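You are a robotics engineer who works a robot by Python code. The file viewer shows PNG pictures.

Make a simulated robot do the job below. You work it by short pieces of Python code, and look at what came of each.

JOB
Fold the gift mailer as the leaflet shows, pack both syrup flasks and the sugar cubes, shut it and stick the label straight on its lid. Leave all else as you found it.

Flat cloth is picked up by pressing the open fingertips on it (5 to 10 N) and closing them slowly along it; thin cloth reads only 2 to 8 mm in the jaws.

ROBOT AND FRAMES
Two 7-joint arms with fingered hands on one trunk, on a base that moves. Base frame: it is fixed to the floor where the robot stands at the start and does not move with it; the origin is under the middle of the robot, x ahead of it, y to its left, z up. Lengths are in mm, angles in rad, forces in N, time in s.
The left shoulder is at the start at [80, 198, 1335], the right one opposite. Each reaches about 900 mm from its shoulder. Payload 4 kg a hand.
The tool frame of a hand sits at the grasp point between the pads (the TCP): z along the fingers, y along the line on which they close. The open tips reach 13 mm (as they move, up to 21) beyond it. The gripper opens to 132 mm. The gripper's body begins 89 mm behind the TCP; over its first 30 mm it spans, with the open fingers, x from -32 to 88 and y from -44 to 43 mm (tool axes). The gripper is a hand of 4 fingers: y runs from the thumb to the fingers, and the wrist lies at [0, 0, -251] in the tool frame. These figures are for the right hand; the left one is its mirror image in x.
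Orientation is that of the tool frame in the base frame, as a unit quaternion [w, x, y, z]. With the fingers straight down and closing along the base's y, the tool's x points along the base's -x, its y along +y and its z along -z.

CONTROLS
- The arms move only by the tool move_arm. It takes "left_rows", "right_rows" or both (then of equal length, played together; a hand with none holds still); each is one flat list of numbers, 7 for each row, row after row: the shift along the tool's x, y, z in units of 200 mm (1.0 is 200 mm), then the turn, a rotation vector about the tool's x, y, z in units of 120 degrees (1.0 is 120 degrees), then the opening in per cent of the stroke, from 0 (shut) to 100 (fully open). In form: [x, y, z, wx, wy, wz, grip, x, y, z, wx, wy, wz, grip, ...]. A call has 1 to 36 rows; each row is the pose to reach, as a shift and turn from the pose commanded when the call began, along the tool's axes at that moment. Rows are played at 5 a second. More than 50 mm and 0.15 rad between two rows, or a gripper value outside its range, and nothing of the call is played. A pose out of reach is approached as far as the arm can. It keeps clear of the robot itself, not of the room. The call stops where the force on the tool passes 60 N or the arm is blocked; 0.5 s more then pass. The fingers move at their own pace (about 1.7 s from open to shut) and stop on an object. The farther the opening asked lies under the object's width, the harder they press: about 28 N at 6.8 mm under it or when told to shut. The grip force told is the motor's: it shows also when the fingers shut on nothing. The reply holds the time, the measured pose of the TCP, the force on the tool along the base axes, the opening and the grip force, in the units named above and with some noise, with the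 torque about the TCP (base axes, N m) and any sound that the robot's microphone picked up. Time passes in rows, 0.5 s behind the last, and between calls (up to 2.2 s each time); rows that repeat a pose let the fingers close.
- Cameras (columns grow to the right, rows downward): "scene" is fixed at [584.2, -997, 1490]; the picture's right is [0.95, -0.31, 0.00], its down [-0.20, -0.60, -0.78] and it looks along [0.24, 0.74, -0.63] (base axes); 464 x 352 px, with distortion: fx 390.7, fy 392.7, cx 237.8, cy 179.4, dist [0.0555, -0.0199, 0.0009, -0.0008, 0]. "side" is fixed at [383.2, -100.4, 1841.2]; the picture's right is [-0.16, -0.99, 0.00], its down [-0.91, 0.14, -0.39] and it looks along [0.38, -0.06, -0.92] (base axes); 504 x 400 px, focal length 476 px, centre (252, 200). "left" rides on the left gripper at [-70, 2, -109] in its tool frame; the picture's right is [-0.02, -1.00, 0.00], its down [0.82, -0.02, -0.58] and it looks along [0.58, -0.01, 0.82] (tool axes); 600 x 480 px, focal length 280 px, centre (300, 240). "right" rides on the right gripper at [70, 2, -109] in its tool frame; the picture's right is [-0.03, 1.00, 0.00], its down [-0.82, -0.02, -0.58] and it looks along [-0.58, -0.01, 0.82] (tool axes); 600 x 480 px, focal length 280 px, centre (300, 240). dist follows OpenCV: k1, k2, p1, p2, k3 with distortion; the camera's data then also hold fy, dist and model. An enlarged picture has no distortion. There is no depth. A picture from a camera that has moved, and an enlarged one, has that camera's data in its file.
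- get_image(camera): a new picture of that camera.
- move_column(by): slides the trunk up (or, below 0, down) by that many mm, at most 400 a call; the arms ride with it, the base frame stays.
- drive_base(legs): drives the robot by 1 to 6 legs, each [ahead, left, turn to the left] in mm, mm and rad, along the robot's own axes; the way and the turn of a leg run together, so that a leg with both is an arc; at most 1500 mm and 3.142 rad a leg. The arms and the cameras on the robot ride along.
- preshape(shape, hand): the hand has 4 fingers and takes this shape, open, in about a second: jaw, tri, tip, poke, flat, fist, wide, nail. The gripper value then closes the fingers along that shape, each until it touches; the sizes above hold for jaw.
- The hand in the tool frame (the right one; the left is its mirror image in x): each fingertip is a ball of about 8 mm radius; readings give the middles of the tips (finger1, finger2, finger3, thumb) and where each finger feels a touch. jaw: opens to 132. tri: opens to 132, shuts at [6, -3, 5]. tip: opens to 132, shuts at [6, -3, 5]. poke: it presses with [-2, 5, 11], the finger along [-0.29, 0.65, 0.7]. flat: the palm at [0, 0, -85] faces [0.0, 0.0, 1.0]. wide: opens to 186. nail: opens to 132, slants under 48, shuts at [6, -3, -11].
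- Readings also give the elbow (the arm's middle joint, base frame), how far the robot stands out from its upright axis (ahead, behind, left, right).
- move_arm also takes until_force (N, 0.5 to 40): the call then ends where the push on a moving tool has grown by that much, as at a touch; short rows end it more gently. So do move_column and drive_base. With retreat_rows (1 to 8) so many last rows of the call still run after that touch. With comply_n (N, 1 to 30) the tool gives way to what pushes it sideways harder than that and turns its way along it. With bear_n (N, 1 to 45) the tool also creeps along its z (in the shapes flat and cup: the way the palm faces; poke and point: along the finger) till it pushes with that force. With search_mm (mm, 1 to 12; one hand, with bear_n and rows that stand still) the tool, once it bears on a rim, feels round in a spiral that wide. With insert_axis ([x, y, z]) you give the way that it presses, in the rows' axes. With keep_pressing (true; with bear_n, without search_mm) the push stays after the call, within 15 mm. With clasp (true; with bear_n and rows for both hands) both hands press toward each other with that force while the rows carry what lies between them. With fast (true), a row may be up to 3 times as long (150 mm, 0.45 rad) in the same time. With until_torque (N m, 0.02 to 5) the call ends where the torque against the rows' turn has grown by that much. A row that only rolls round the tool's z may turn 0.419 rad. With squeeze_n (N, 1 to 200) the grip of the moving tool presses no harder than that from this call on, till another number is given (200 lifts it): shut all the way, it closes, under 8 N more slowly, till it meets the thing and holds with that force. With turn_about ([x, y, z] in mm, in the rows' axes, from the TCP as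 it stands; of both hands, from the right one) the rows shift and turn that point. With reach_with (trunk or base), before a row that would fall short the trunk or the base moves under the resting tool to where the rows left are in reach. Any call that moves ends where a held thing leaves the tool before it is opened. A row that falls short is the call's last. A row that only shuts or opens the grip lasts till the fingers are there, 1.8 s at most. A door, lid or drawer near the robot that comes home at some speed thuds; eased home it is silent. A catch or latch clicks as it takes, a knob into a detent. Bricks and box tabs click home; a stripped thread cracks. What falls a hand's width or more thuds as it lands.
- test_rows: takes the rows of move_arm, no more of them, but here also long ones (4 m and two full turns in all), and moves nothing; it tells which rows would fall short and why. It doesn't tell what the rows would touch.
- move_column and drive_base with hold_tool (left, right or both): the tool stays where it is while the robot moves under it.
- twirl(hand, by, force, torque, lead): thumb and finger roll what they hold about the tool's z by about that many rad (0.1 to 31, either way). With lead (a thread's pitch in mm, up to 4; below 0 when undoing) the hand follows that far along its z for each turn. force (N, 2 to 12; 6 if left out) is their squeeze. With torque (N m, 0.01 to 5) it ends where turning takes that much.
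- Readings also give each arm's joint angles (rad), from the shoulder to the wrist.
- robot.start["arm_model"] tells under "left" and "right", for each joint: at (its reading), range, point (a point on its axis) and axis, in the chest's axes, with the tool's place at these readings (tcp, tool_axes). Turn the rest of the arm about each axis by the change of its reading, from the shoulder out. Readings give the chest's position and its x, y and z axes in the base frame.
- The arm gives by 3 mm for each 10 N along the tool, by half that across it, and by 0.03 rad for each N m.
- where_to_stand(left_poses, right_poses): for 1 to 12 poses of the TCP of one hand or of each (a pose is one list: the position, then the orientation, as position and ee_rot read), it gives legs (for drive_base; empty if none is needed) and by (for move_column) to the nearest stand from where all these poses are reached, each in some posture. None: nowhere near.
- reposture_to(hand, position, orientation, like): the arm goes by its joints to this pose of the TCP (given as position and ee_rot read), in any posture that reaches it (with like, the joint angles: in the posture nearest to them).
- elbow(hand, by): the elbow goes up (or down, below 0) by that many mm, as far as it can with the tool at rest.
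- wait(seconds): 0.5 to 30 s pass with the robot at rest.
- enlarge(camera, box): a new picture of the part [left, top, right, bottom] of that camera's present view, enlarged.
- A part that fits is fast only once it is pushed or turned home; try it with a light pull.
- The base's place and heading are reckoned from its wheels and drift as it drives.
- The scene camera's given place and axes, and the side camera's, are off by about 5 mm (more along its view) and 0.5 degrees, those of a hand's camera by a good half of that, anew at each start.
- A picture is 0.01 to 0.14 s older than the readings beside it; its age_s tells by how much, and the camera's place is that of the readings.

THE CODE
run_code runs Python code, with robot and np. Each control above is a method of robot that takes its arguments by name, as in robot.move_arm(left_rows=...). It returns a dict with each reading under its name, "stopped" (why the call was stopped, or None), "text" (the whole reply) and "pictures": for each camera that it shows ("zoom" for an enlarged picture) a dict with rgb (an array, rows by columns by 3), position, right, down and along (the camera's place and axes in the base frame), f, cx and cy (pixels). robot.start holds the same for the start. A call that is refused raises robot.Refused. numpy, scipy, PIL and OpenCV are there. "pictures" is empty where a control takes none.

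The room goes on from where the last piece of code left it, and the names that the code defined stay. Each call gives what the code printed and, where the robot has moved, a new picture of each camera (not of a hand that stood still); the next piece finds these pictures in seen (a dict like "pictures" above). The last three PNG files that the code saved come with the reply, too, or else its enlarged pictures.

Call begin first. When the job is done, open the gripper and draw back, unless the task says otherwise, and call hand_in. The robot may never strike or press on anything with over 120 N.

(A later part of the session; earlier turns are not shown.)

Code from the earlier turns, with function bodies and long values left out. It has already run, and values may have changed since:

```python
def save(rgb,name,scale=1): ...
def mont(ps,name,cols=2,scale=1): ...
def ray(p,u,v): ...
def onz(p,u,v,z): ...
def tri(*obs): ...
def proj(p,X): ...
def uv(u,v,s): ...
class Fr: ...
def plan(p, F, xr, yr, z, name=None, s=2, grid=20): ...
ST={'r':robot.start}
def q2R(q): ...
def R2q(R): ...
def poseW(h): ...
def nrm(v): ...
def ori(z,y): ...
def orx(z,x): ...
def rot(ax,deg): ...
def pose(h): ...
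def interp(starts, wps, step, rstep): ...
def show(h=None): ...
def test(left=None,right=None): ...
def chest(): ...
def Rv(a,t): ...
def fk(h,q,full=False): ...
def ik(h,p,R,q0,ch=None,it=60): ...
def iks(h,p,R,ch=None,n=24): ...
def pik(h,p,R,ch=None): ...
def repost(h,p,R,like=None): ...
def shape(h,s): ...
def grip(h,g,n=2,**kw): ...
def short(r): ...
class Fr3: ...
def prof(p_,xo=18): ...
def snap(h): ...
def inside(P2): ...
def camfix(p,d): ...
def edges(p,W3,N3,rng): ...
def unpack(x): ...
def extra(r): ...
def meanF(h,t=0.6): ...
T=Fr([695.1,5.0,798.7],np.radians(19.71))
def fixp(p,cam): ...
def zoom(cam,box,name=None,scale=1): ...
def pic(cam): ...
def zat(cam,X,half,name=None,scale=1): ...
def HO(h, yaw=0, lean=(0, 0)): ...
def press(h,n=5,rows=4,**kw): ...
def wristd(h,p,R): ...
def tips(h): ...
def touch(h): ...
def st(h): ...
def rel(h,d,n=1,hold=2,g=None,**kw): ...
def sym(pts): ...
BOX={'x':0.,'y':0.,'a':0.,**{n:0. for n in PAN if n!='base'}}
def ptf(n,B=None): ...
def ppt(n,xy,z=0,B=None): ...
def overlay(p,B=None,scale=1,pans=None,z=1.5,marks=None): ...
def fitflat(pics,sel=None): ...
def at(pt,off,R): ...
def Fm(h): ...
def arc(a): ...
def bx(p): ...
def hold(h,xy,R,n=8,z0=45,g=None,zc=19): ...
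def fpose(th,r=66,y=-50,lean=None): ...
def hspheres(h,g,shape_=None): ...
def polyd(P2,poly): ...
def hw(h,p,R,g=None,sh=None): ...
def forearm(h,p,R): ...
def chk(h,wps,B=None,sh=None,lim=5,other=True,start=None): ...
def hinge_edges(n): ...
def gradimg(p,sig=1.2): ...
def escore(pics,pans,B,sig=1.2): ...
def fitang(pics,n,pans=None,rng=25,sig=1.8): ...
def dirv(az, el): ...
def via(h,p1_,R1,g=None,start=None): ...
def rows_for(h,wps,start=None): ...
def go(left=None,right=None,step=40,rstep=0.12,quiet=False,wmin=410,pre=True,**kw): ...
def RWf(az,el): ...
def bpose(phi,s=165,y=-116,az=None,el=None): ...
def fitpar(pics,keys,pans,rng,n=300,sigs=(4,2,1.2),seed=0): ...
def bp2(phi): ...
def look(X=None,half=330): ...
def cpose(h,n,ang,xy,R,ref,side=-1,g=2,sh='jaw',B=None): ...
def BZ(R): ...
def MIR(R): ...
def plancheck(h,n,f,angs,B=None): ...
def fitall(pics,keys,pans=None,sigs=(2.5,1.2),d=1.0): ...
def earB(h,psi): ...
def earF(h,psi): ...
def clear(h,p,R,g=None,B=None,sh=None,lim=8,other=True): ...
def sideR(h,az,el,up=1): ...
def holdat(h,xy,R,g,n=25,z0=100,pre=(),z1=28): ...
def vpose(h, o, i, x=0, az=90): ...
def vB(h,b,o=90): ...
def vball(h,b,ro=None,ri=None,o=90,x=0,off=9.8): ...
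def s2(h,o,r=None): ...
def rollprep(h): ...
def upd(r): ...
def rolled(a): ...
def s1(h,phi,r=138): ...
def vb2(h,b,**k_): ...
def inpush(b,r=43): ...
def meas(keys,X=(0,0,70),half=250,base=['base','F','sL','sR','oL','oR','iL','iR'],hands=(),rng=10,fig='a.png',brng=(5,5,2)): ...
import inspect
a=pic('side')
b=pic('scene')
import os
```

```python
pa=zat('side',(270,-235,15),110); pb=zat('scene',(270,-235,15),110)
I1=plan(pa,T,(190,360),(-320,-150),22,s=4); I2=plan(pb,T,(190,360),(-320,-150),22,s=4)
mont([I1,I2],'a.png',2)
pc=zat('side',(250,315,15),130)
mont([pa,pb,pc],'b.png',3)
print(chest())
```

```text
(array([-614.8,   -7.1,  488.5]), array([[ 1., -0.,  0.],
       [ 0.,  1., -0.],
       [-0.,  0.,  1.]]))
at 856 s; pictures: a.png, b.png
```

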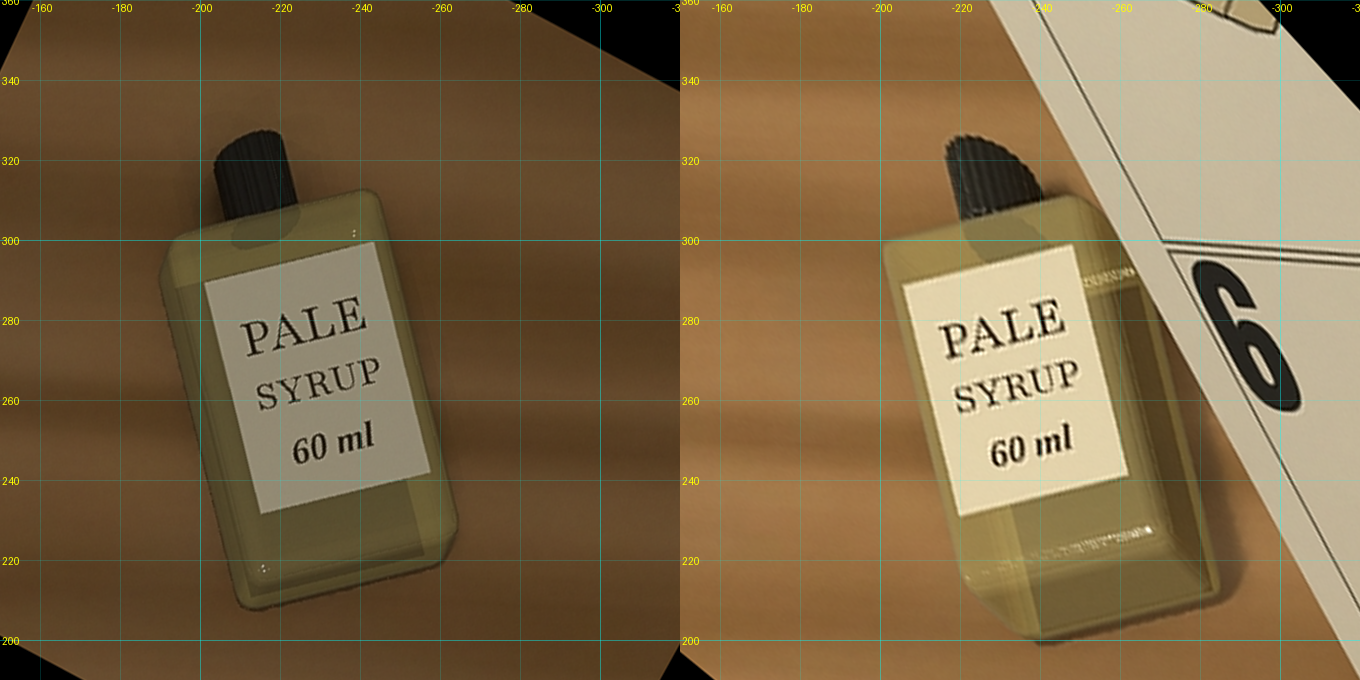

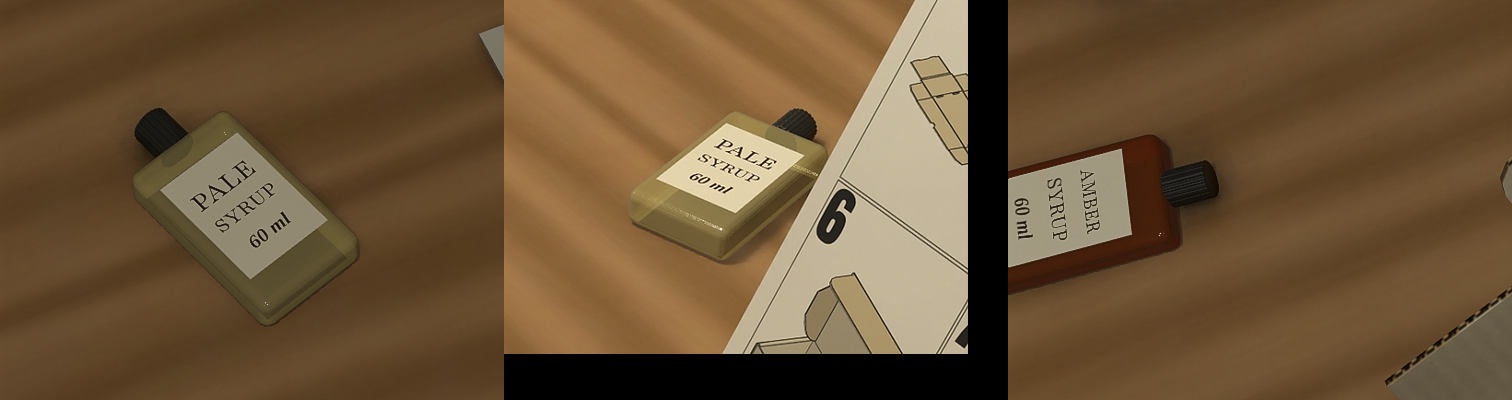

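```python
wl=[(np.array([-50,290,140.]),HO('left',-90),65)]
wr=[(np.array([-50,-250,140.]),HO('right',90),65)]+via('right',(-40,-250,140),HO('right',14),65,start=(np.array([-50,-250,140.]),HO('right',90)))
chk('left',wl);chk('right',wr)
go(left=wl); go(right=wr)
print(ST['r']['text'])
a=pic('side');b=pic('scene')
for nm,p,u,v in (('legL',b,(1010-806)/1.6,415/1.6),('leg2',b,(990-806)/1.6,385/1.6),('legR',a,755/1.6,362/1.6)):
    print(nm,T.l(onz(p,u,v,0)).round())
print(T.l(np.array(a['position'])),T.l(np.array(b['position'])))
```

```text
L [-51.3 292.  141.2] z [-0.0, -0.0, -1.0] y [-1.0, -0.0, 0.0] F [0.2 0.2 1.5] w 45.0 gf 0.1 q [0.19, 0.16, 1.18, 0.59, 0.99, -2.51, -2.35]
R [ -40.5 -250.3  140.8] z [-0.0, -0.0, -1.0] y [-0.24, 0.97, -0.0] F [ 0.1 -0.   0.4] w 84.3 gf 0.1 q [0.1, 0.12, 1.35, 0.4, 0.88, -2.37, -1.02]
time_s: 859.7
left_position: [551.0, 261.4, 940.0]
left_ee_rot: [-0.001, 0.818, -0.575, 0.0]
left_contact_force: [-0.1, -0.3, 0.9]
left_torque: [0.0, -0.02, 0.04]
left_width: 83.2
left_grip_force: 0.2
left_shape: jaw
left_fingertips: [[-18.2, 51.5, 6.0], [17.4, 50.1, 6.0], [17.9, -51.2, 4.9], [-16.9, -51.1, 4.2]]
left_joint angles: [0.188, 0.155, 1.18, 0.6, 0.986, -2.503, -2.351]
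left_elbow: [292.0, 102.8, 1117.3]
right_position: [741.4, -244.3, 939.5]
right_ee_rot: [0.0, -0.287, 0.958, -0.002]
right_contact_force: [0.1, 0.0, 0.4]
right_torque: [-0.01, 0.01, -0.01]
right_width: 84.3
right_grip_force: 0.1
right_shape: jaw
right_fingertips: [[18.3, 50.1, 4.4], [-18.4, 50.8, 5.4], [-17.9, -50.3, 6.2], [18.1, -51.6, 6.6]]
right_joint angles: [0.105, 0.117, 1.351, 0.396, 0.883, -2.365, -1.019]
right_elbow: [443.7, -319.9, 1136.5]
right joints allow a turn about the tool's z of: [4.014, -2.269]
trunk travel left (down, up): [-697.0, 143.0]
robot x, y, heading: [115.1, -208.0, 0.353]
stands out: [645.0, 275.0, 385.0, 328.0]
chest position: [118.6, -207.6, 1286.0]
chest axes: [[0.9378, 0.3472, -0.0029], [-0.3472, 0.9378, -0.0002], [0.0026, 0.0011, 1.0]]
stops so far: 6
legL [-112.  366. -799.]
leg2 [-109.  512. -799.]
legR [ -182. -1091.  -799.]
[-329.5   10.  1038. ] [-438.1 -900.4  683.4]
at 860 s; pictures: scene, right, left, side
```

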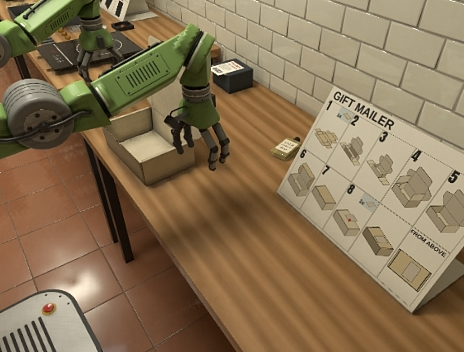

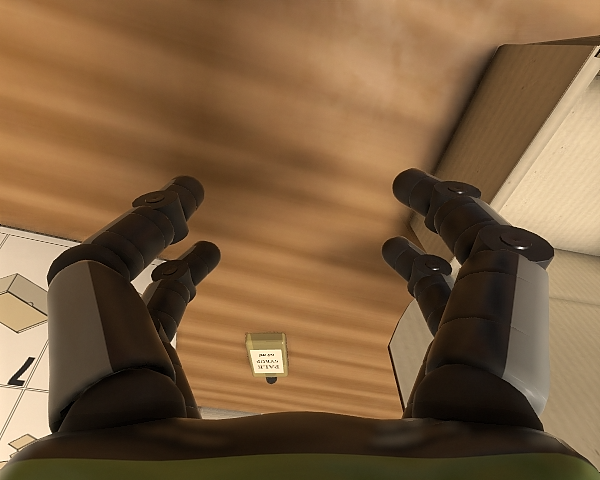

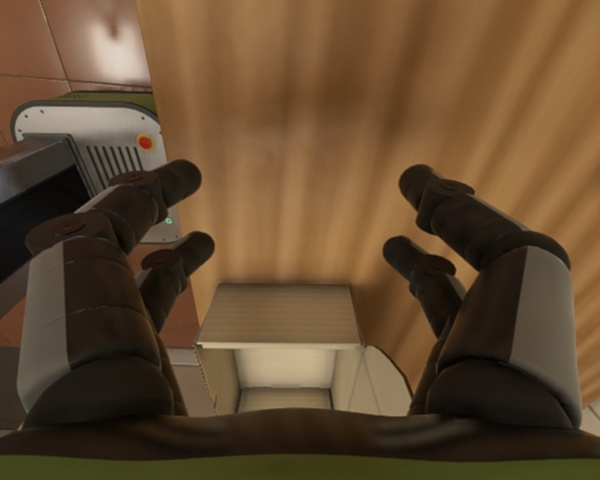

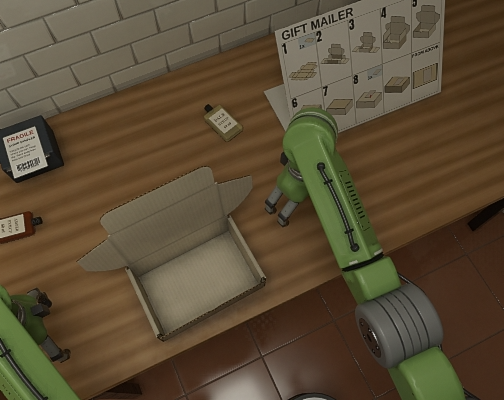

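```python
pl=pic('left')
for z in (-650,-600,-550,-500,-450):
    print(z,[T.l(onz(pl,u,v,798.7+z)).round()[:2] for u,v in ((160,130),(172,200),(68,136),(100,210),(100,101))])
r=upd(robot.drive_base(legs=[[230,0,0]])); extra(r); show(); print(chest()[0])
```

```text
-650 [array([-473.,  127.]), array([-492., -111.]), array([-762.,  102.]), array([-762., -158.]), array([-626.,  204.])]
-600 [array([-450.,  140.]), array([-468.,  -84.]), array([-722.,  116.]), array([-723., -129.]), array([-594.,  212.])]
-550 [array([-426.,  153.]), array([-443.,  -58.]), array([-683.,  130.]), array([-683., -101.]), array([-562.,  221.])]
-500 [array([-403.,  166.]), array([-419.,  -32.]), array([-643.,  144.]), array([-643.,  -72.]), array([-530.,  229.])]
-450 [array([-379.,  178.]), array([-394.,   -6.]), array([-603.,  159.]), array([-604.,  -43.]), array([-498.,  238.])]
L [174.7 292.1 137.1] z [-0.0, 0.0, -1.0] y [-1.0, -0.0, 0.0] F [ 0.2 -0.5  1.2] w 83.2 gf 0.1 q [0.19, 0.16, 1.18, 0.6, 0.99, -2.5, -2.35]
R [ 182.5 -248.3  139.7] z [-0.0, -0.01, -1.0] y [-0.24, 0.97, -0.01] F [-0.1 -0.7  0.2] w 84.3 gf 0.0 q [0.1, 0.12, 1.35, 0.4, 0.88, -2.37, -1.02]
[-388.7   -3.8  488. ]
at 868 s; pictures: scene, right, left, side
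```

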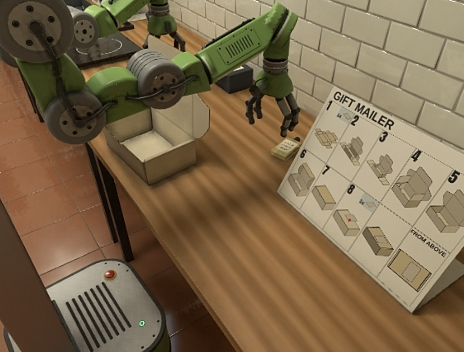

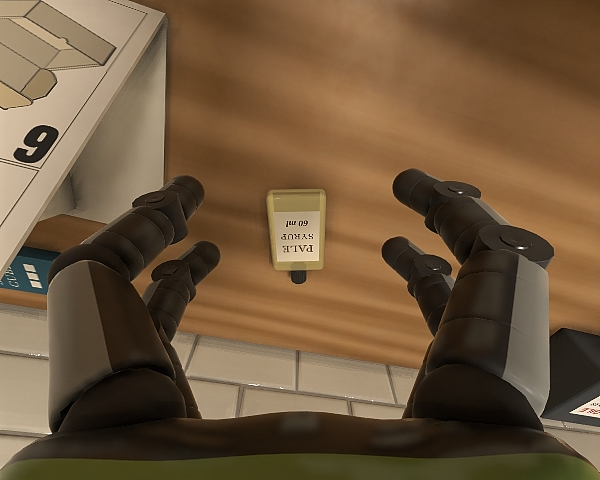

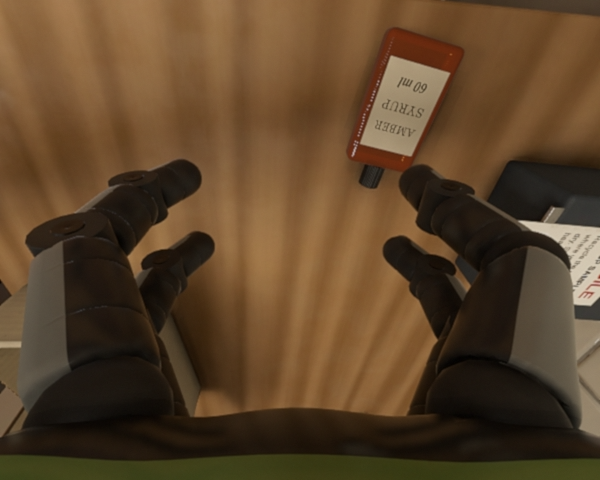

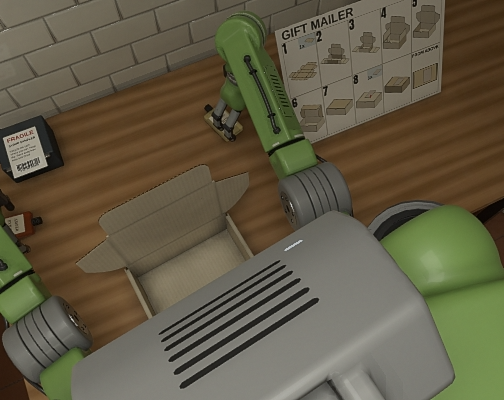

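```python
pr=pic('right'); pl=pic('left')
I1=plan(pr,T,(190,360),(-320,-150),22,s=4); I2=plan(pl,T,(180,350),(230,400),22,s=4)
mont([I1,I2],'a.png',2)
I3=plan(pc,T,(180,350),(230,400),22,s=4,name='b.png')
pr0,pl0=pr,pl
```

```text
at 868 s; pictures: a.png, b.png
```

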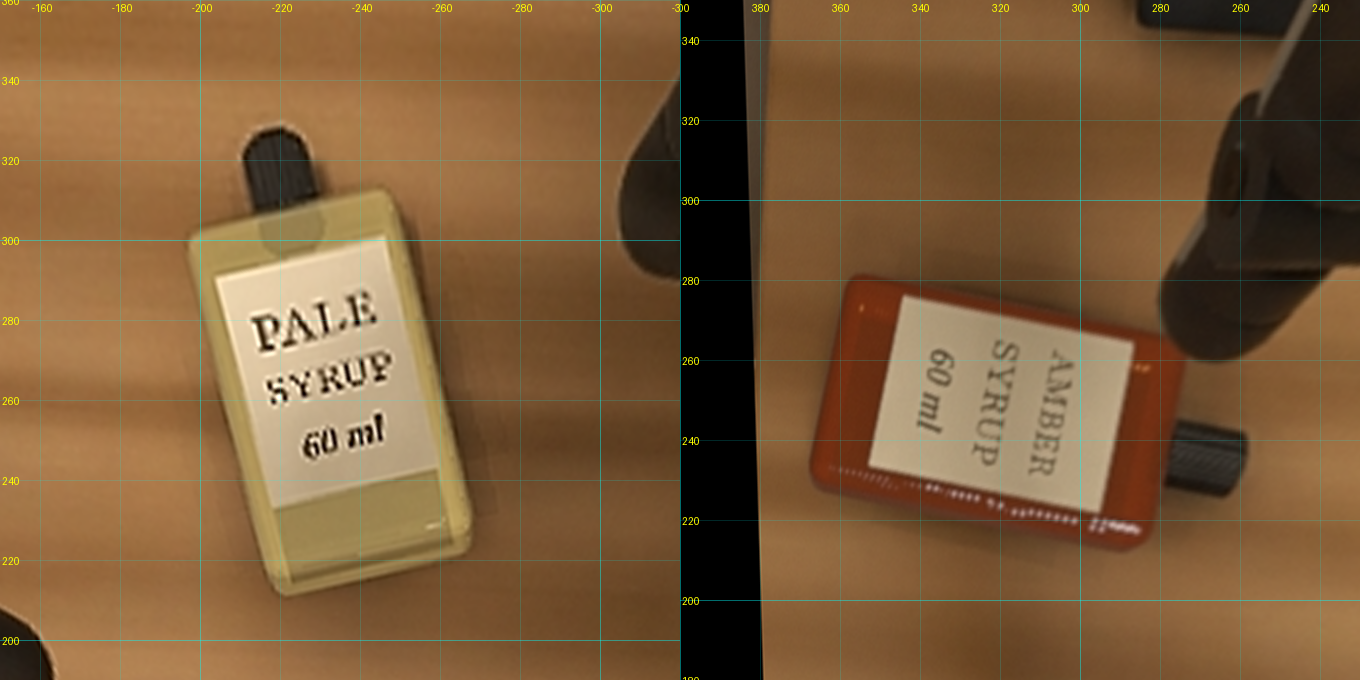

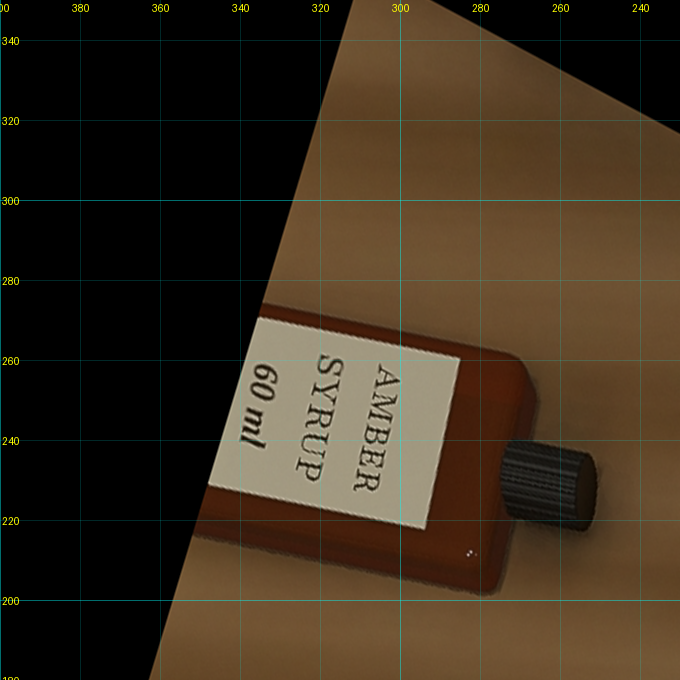

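```python
Rr=HO('right',13.6); Rl=HO('left',-101.6)
wr=[(np.array([267,-232,120.]),Rr,56),(np.array([267,-232,45.]),Rr,56)]
wl=[(np.array([249,320,130.]),Rl,56),(np.array([249,320,45.]),Rl,56)]
chk('right',wr);chk('left',wl)
print([wristd('right',w[0],w[1]) for w in wr],[wristd('left',w[0],w[1]) for w in wl])
test(left=wl,right=wr)
```

```text
[587.5498385086452, 606.9386139657493] [584.7250030975312, 606.0478380676834]
every row is in reach
left fingertips at the last pose, as now bent (base frame): [[767.0, 400.0, 840.0], [773.0, 365.0, 840.0], [873.0, 379.0, 842.0], [868.0, 415.0, 842.0]]
right fingertips at the last pose, as now bent (base frame): [[982.0, -92.0, 840.0], [1011.0, -71.0, 840.0], [1066.0, -156.0, 839.0], [1037.0, -176.0, 839.0]]
at 868 s; pictures: scene, side
```

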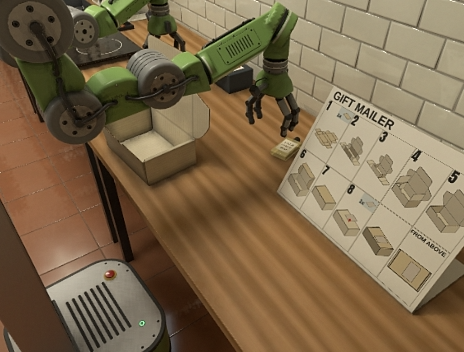

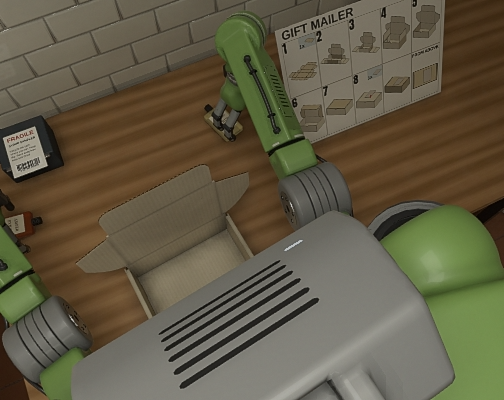

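```python
go(left=wl[0],right=wr[0],step=30,quiet=True)
pr1=pic('right'); pl1=pic('left')
go(left=wl[1],right=wr[1],step=20)
pr=pic('right'); pl=pic('left')
I1=plan(pr,T,(190,360),(-320,-150),22,s=4); I2=plan(pl,T,(180,350),(230,400),22,s=4)
mont([I1,I2],'a.png',2)
mont([pr1,pl1],'b.png',2)
```

```text
L [250.5 316.5  42.9] z [0.01, -0.0, -1.0] y [-0.98, 0.2, -0.01] F [-0.2 -0.9 -0.8] w 73.7 gf 0.1 q [0.21, 0.66, 0.44, 0.54, 0.66, -2.0, -2.9]
R [ 264.8 -233.    45.9] z [0.01, 0.0, -1.0] y [-0.24, 0.97, -0.0] F [ 0.4 -0.3  0.5] w 72.9 gf 0.0 q [0.07, 0.62, 0.63, 0.34, 0.62, -1.91, -1.25]
at 870 s; pictures: scene, right, left, side, a.png, b.png
```

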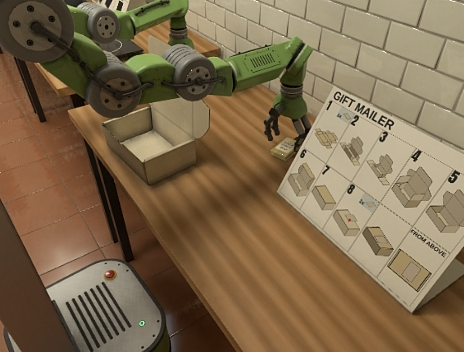

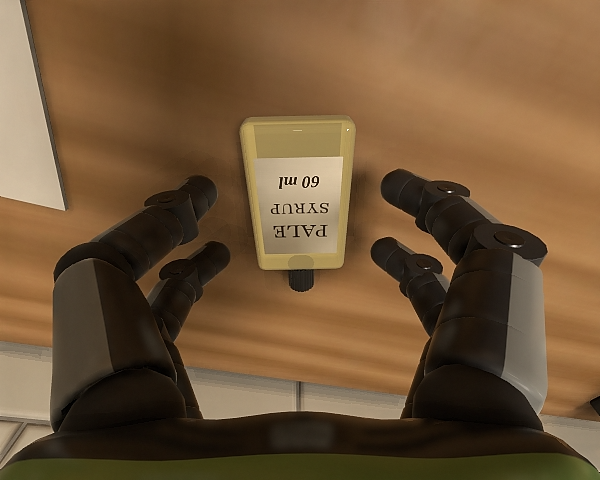

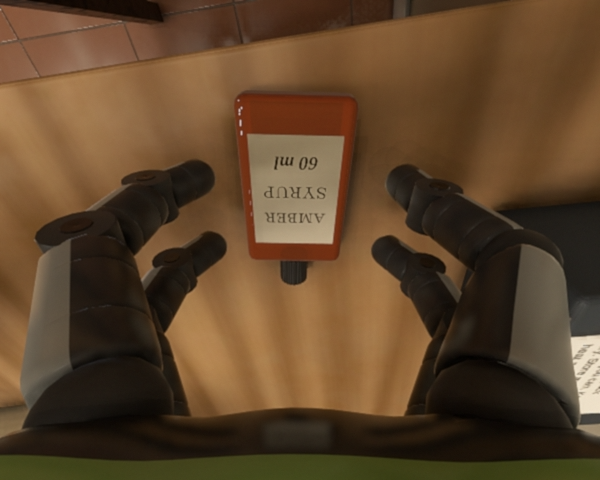

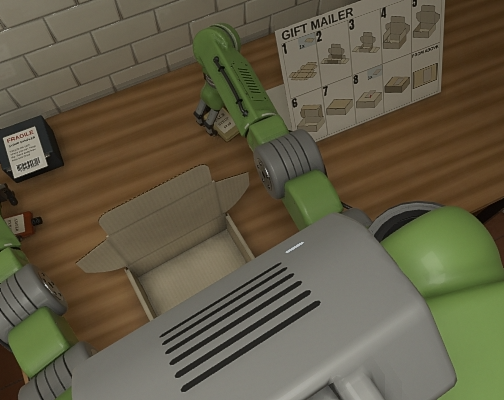

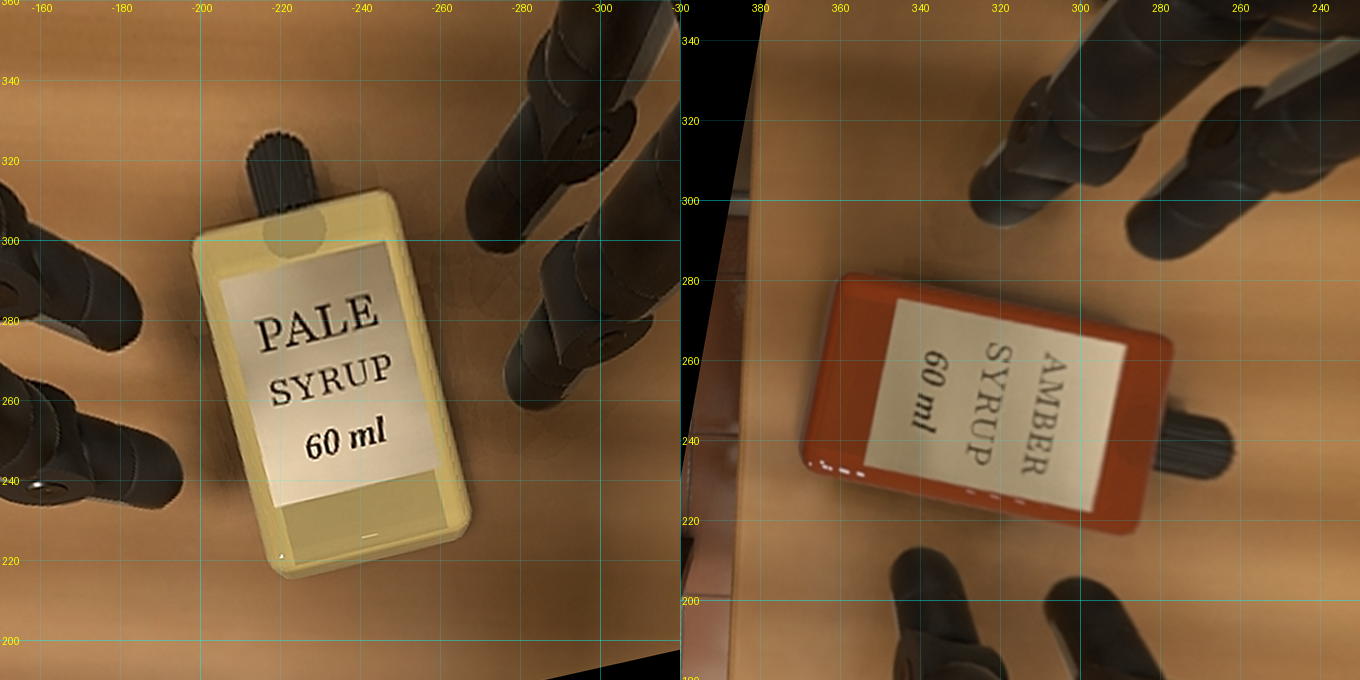

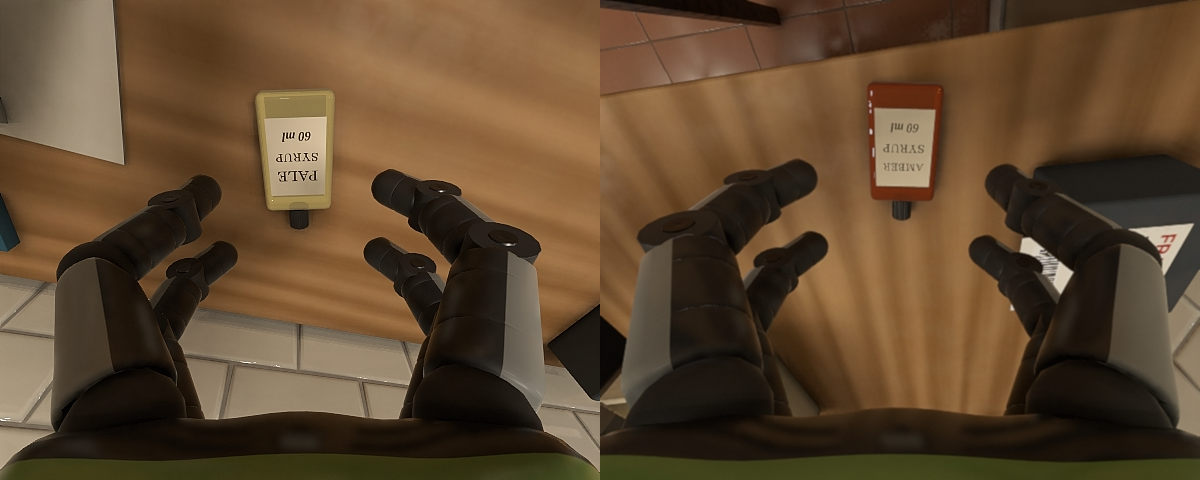

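```python
go(right=(np.array([265.5,-232.7,18.]),Rr,54),step=5,until_force=5)
go(left=(np.array([249.5,323,18.]),Rl,54),step=5,until_force=5)
print(tips('right').round(1)); print(tips('left').round(1))
grip('right',0,2,squeeze_n=15); grip('left',0,2,squeeze_n=15); show()
print(touch('right'),touch('left'))
```

```text
R [ 266.3 -233.9   16. ] z [-0.0, 0.0, -1.0] y [-0.24, 0.97, 0.0] F [-0.1  0.1 -0.4] w 71.6 gf 0.1 q [0.07, 0.68, 0.5, 0.32, 0.57, -1.81, -1.3]
L [249.6 323.5  20.3] z [-0.0, 0.0, -1.0] y [-0.98, 0.2, 0.0] F [-0.3 -0.1 -0.2] w 72.5 gf 0.0 q [0.22, 0.7, 0.36, 0.52, 0.62, -1.92, -2.95]
[[ 238.4 -195.    11.7]
 [ 272.9 -186.6   10.9]
 [ 293.7 -271.    11.4]
 [ 259.1 -280.7   10.8]]
[[210.2 349.9  14.6]
 [203.5 314.9  15.2]
 [288.8 296.8  15.9]
 [296.5 332.   15.3]]
L [248.3 322.7  20.7] z [-0.0, 0.0, -1.0] y [-0.98, 0.2, 0.0] F [-0.   0.8  0.2] w 51.0 gf 14.7 q [0.22, 0.68, 0.38, 0.52, 0.62, -1.92, -2.95]
R [ 267.  -231.8   17.2] z [-0.0, 0.0, -1.0] y [-0.24, 0.97, 0.0] F [ 0.4 -0.1  0.8] w 50.9 gf 14.9 q [0.07, 0.67, 0.51, 0.32, 0.57, -1.82, -1.3]
[[17.5, 27.8, 3.9], [-18.1, 28.5, 5.7], [-18.0, -28.0, 4.5], [18.0, -28.3, 5.1]] [[-18.1, 28.2, 4.8], [17.9, 28.2, 5.2], [18.5, -27.9, 4.7], [-18.7, -28.3, 4.7]]
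at 878 s; pictures: scene, right, left, side
```

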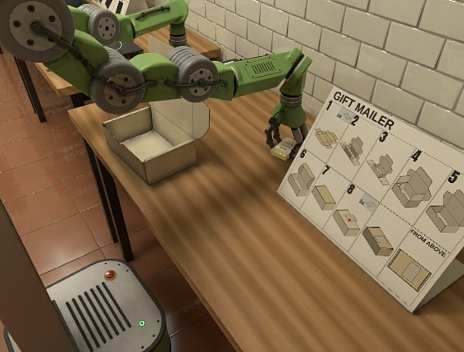

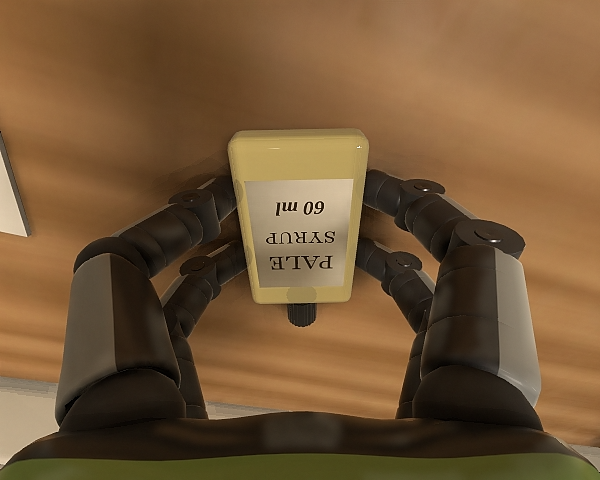

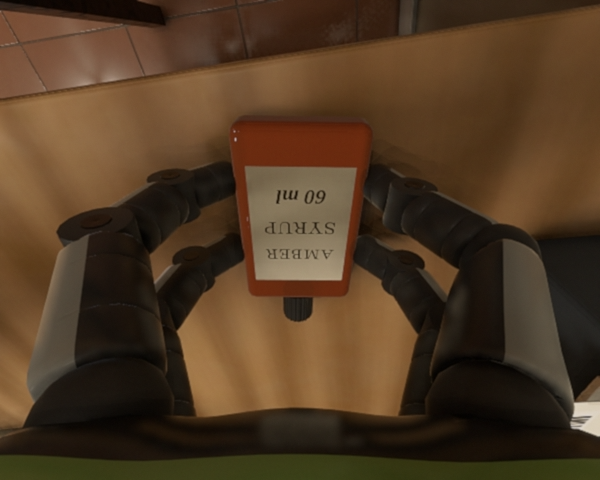

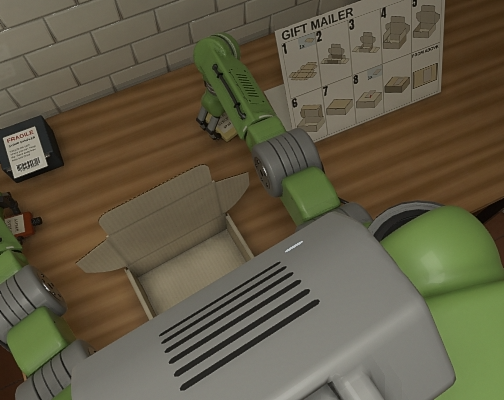

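```python
grip('left',46,2); rel('left',(0,0,-3.5),2,2,until_force=5); grip('left',0,2,squeeze_n=15); show('left'); print(touch('left'))
ZG={h:pose(h)[0][2] for h in('left','right')}; print(ZG)
pl_,_=pose('left'); pr_,_=pose('right')
go(left=(pl_+[0,0,15],Rl),right=(pr_+[0,0,15],Rr),step=5)
print(meanF('left'),meanF('right'))
go(left=[(pl_+[0,0,60],Rl),(np.array([190,300,130.]),Rl)],right=[(pr_+[0,0,60],Rr),(np.array([190,-255,130.]),Rr)],step=15)
```

```text
L [248.7 322.2  17.2] F [-0.   0.3 -0.1] w 60.3 touch None
L [248.7 322.2  16.8] z [-0.0, 0.0, -1.0] y [-0.98, 0.2, 0.0] F [ 0.1 -0.3 -0.8] w 50.5 gf 14.7 q [0.22, 0.7, 0.35, 0.52, 0.61, -1.9, -2.96]
[[-18.2, 27.3, 5.4], [18.1, 27.9, 5.3], [18.3, -28.4, 4.7], [-18.6, -28.3, 4.7]]
{'left': np.float64(16.799999999999955), 'right': np.float64(17.199999999999932)}
L [248.1 325.2  32.5] z [-0.0, 0.0, -1.0] y [-0.98, 0.2, 0.0] F [-0.2  0.3 -1.1] w 50.5 gf 15.0 q [0.22, 0.67, 0.41, 0.53, 0.64, -1.96, -2.93]
R [ 265.6 -234.7   33.2] z [0.0, 0.0, -1.0] y [-0.24, 0.97, 0.0] F [ 0.   0.6 -1.2] w 50.9 gf 15.1 q [0.07, 0.64, 0.58, 0.32, 0.6, -1.87, -1.27]
[-0.  -0.3 -1.2] [ 0.   0.3 -0.9]
L [188.2 296.4 127.1] z [-0.0, 0.0, -1.0] y [-0.98, 0.2, 0.0] F [ 0.  -0.8 -1.1] w 50.5 gf 15.2 q [0.19, 0.25, 1.03, 0.64, 0.95, -2.46, -2.59]
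R [ 190.  -252.9  129.2] z [0.0, 0.0, -1.0] y [-0.23, 0.97, 0.0] F [ 0.6  0.5 -0.4] w 50.9 gf 15.1 q [0.12, 0.16, 1.27, 0.42, 0.86, -2.33, -1.05]
at 887 s; pictures: scene, right, left, side
```

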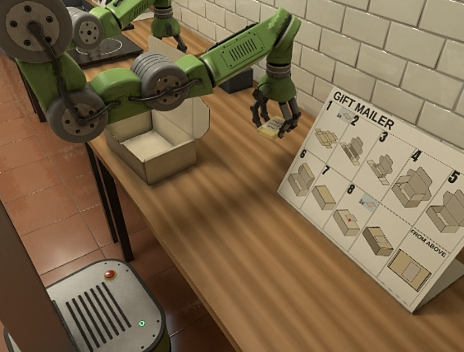

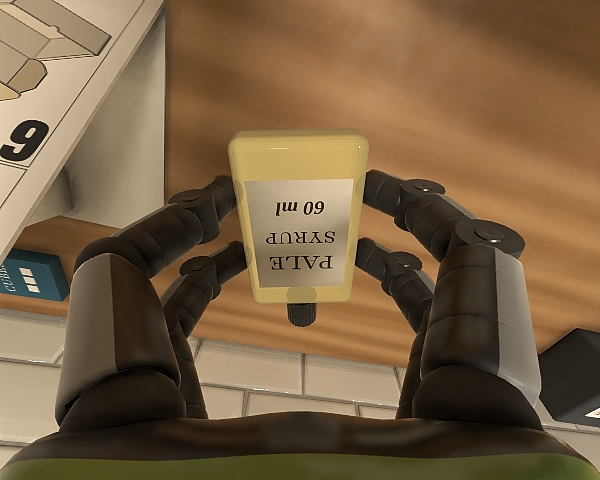

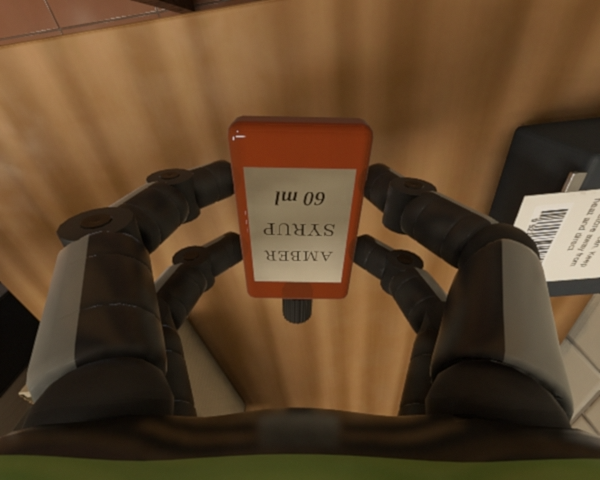

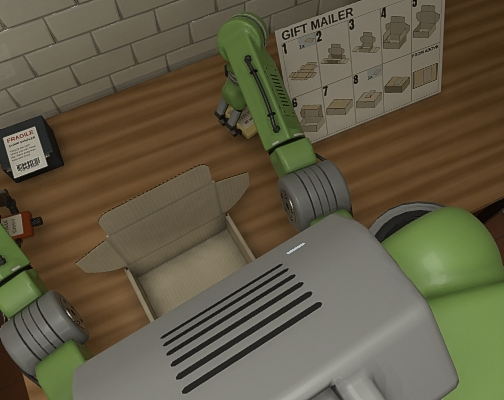

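```python
ps0=pic('right')
r=upd(robot.drive_base(legs=[[-230,0,0]])); extra(r); show(); print(chest()[0])
P_=meas(['lid'],half=230)
print(BOX)
for y in (-44,-48,-52,-56):
    print(y,clear('right',bx((2,y,20)),HO('right',BOX['a']),47,lim=12))
```

```text
L [-47.  294.  127.4] z [0.0, 0.0, -1.0] y [-0.98, 0.2, -0.0] F [-0.1  0.  -1.6] w 50.5 gf 15.1 q [0.19, 0.25, 1.02, 0.64, 0.95, -2.46, -2.6]
R [ -47.  -255.4  129.6] z [0.0, 0.0, -1.0] y [-0.23, 0.97, 0.0] F [ 0.2 -0.2 -1.4] w 50.9 gf 14.7 q [0.12, 0.16, 1.26, 0.42, 0.86, -2.33, -1.05]
[-627.9   -6.6  487.9]
{'x': -64.3, 'y': -1.88, 'a': 2.08} 47.0
lid -0.5 q 1.8; 
{'x': -64.3, 'y': -1.88, 'a': 2.08, 'F': 87.5, 'B': 86, 'lid': -0.5, 'tuck': 0.0, 'eFL': 90, 'eBL': 90, 'wL': 0.0, 'oL': 90, 'sL': 90, 'iL': 90, 'eFR': 90, 'eBR': 90, 'wR': 0, 'oR': 90, 'sR': 90, 'iR': 90}
-44 {'base': (4, 'dist+'), 'eFR': (8, 'prox-'), 'eBR': (8, 'prox-'), 'oR': (10, 'prox-'), 'iR': (4, 'prox-'), 'table': (7, 'dist+')}
-48 {'base': (4, 'dist+'), 'eFR': (4, 'prox-'), 'eBR': (4, 'prox-'), 'oR': (6, 'prox-'), 'sR': (9, 'prox-'), 'iR': (0, 'prox-'), 'table': (7, 'dist+')}
-52 {'base': (4, 'dist+'), 'eFR': (0, 'prox-'), 'eBR': (0, 'prox-'), 'oR': (2, 'prox-'), 'sR': (5, 'prox-'), 'iR': (-4, 'prox-'), 'table': (7, 'dist+')}
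-56 {'base': (4, 'dist+'), 'eFR': (-4, 'prox-'), 'eBR': (-4, 'prox-'), 'oR': (-2, 'prox-'), 'sR': (1, 'prox-'), 'iR': (-8, 'prox-'), 'table': (7, 'dist+')}
at 889 s; pictures: scene, right, left, side, a.png
```

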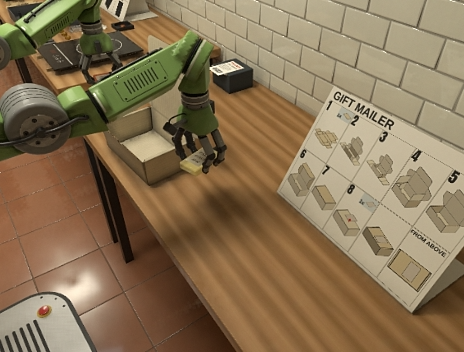

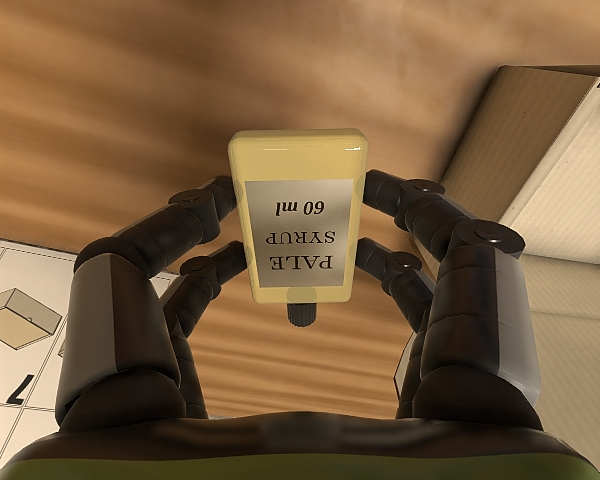

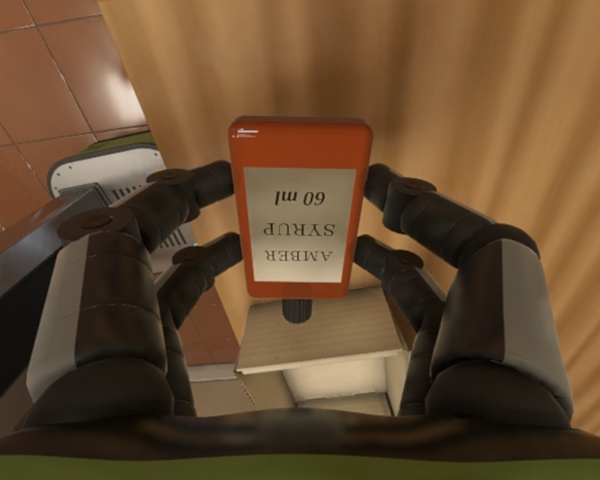

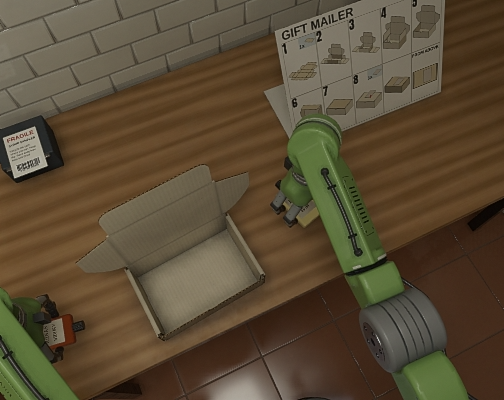

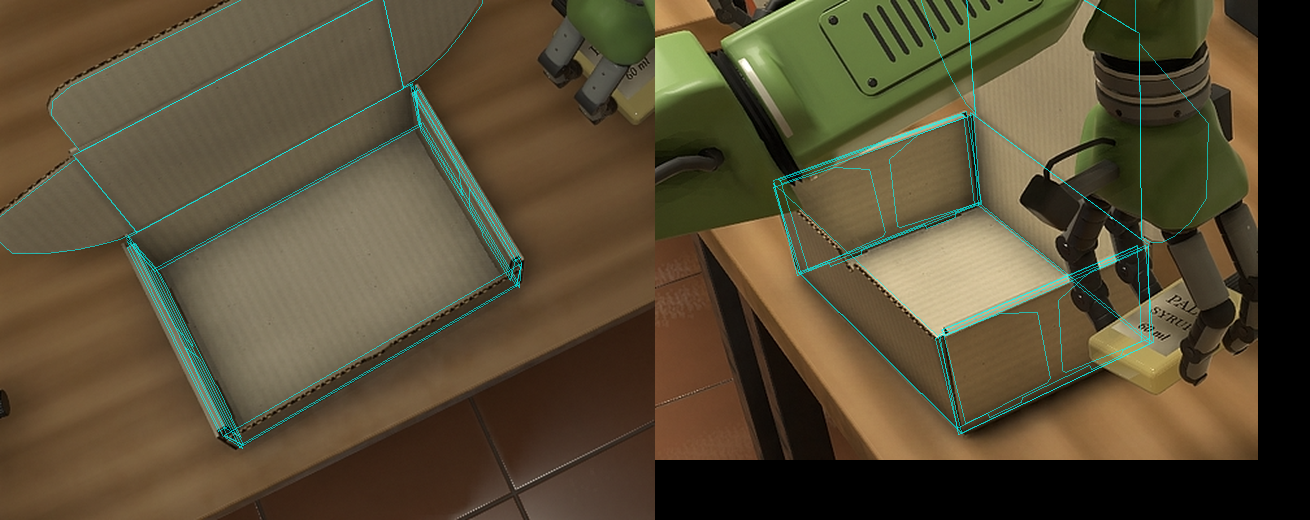

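```python
Rb=HO('right',BOX['a'])
w=[(np.array([-85,-250,132.]),Rb),(bx((-15,-42,132)),Rb),(bx((0,-42,115)),Rb)]
chk('right',[(a_,b_,40) for a_,b_ in w])
go(right=w,step=20)
pr=pic('right')
mont([overlay(pr,scale=1.5)],'a.png',1)
```

```text
R [-60.3 -46.2 112.8] z [-0.0, 0.0, -1.0] y [-0.04, 1.0, 0.0] F [-0.2 -0.6 -1.4] w 50.9 gf 15.5 q [-0.3, 0.2, 1.28, 0.28, 0.77, -2.19, -0.52]
at 893 s; pictures: scene, right, side, a.png
```

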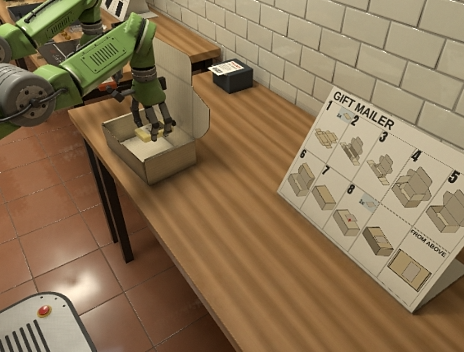

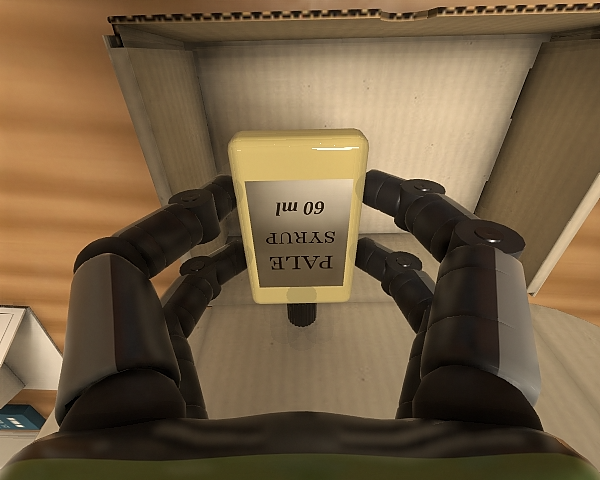

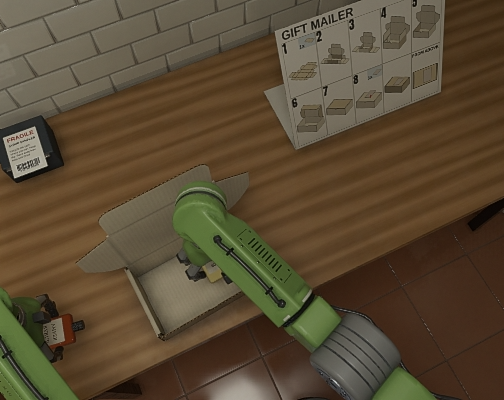

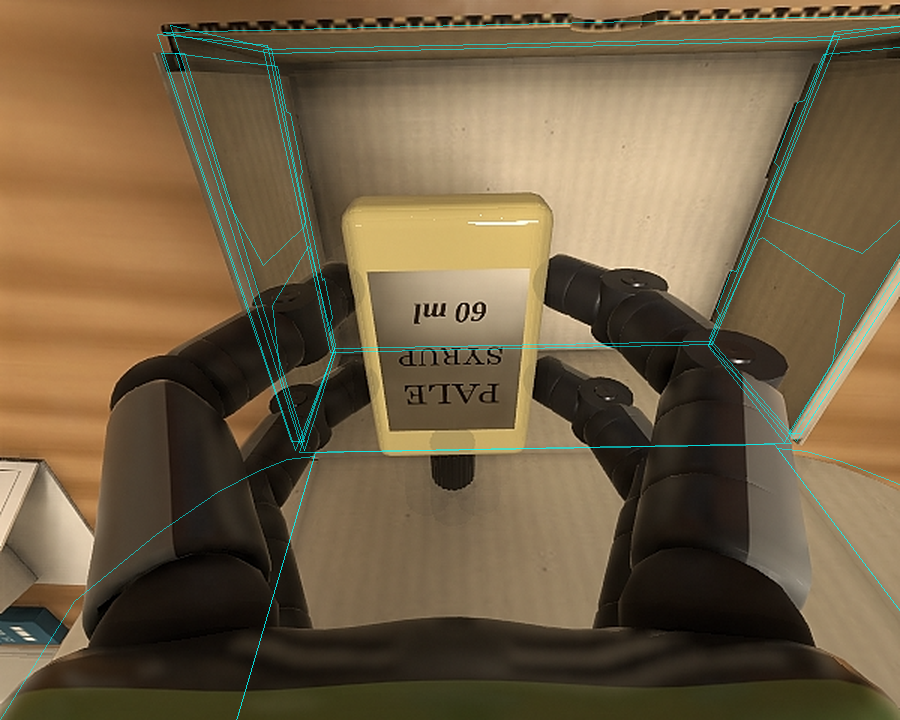

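```python
go(right=(bx((2,-41,32)),Rb),step=10,until_force=4)
r=go(right=(bx((2,-41,16)),Rb),step=1.5,until_force=2.5)
print(meanF('right'))
```

```text
R [-62.6 -40.6  33.7] z [-0.0, 0.0, -1.0] y [-0.04, 1.0, 0.0] F [-0.3 -0.5 -0.6] w 50.9 gf 15.8 q [-0.31, 0.2, 1.08, 0.34, 0.65, -1.97, -0.64]
  STOPPED: stopped in row 12 (right hand): the force on the tool changed by as much as was asked; the commanded pose now lies on the row's line, as far along as the tool got
R [-61.2 -42.9  19.6] z [-0.0, 0.0, -1.0] y [-0.04, 1.0, 0.0] F [ 0.2  0.6 -0.1] w 50.9 gf 15.8 q [-0.31, 0.2, 1.04, 0.34, 0.63, -1.93, -0.67]
[ 0.2  0.2 -0.2]
at 900 s; pictures: scene, right, side
```

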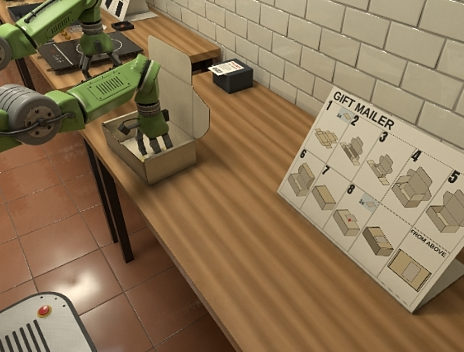

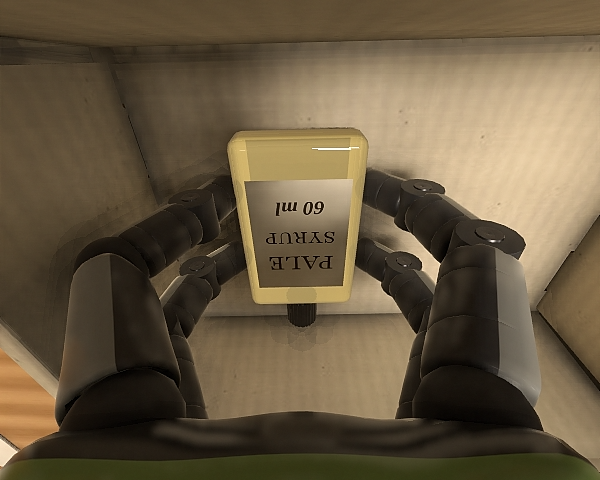

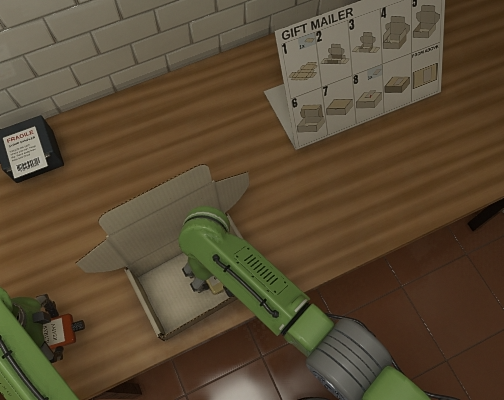

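```python
grip('right',47,2)
go(right=(bx((2,-40,50)),Rb),step=8,quiet=True)
go(right=(bx((2,12,52)),Rb,47),step=20,quiet=True)
grip('right',4,2)
go(right=(bx((2,12,23)),Rb),step=8,until_force=3)
go(right=(bx((2,-17,23)),Rb),step=3,until_force=6)
go(right=[(bx((2,-8,24)),Rb),(bx((0,0,110)),Rb)],step=15)
pr=pic('right')
plan(pr,T,(-160,30),(-130,130),25,'a.png',s=4);
```

```text
R [-61.7   9.2  25.3] z [0.0, 0.0, -1.0] y [-0.04, 1.0, 0.0] F [-0.1  0.6  2.2] w 4.8 gf 0.1 q [-0.4, 0.31, 0.96, 0.29, 0.61, -1.9, -0.59]
R [-62.2 -19.9  21. ] z [0.0, -0.0, -1.0] y [-0.04, 1.0, -0.0] F [-1.3  2.6  5.8] w 4.9 gf 0.1 q [-0.35, 0.25, 1.01, 0.32, 0.61, -1.91, -0.63]
R [-61.6  -2.7 109.3] z [-0.0, 0.0, -1.0] y [-0.04, 1.0, 0.0] F [-1.1 -0.2 -0.8] w 4.6 gf 0.0 q [-0.38, 0.28, 1.21, 0.26, 0.76, -2.17, -0.46]
at 912 s; pictures: scene, right, side, a.png
```

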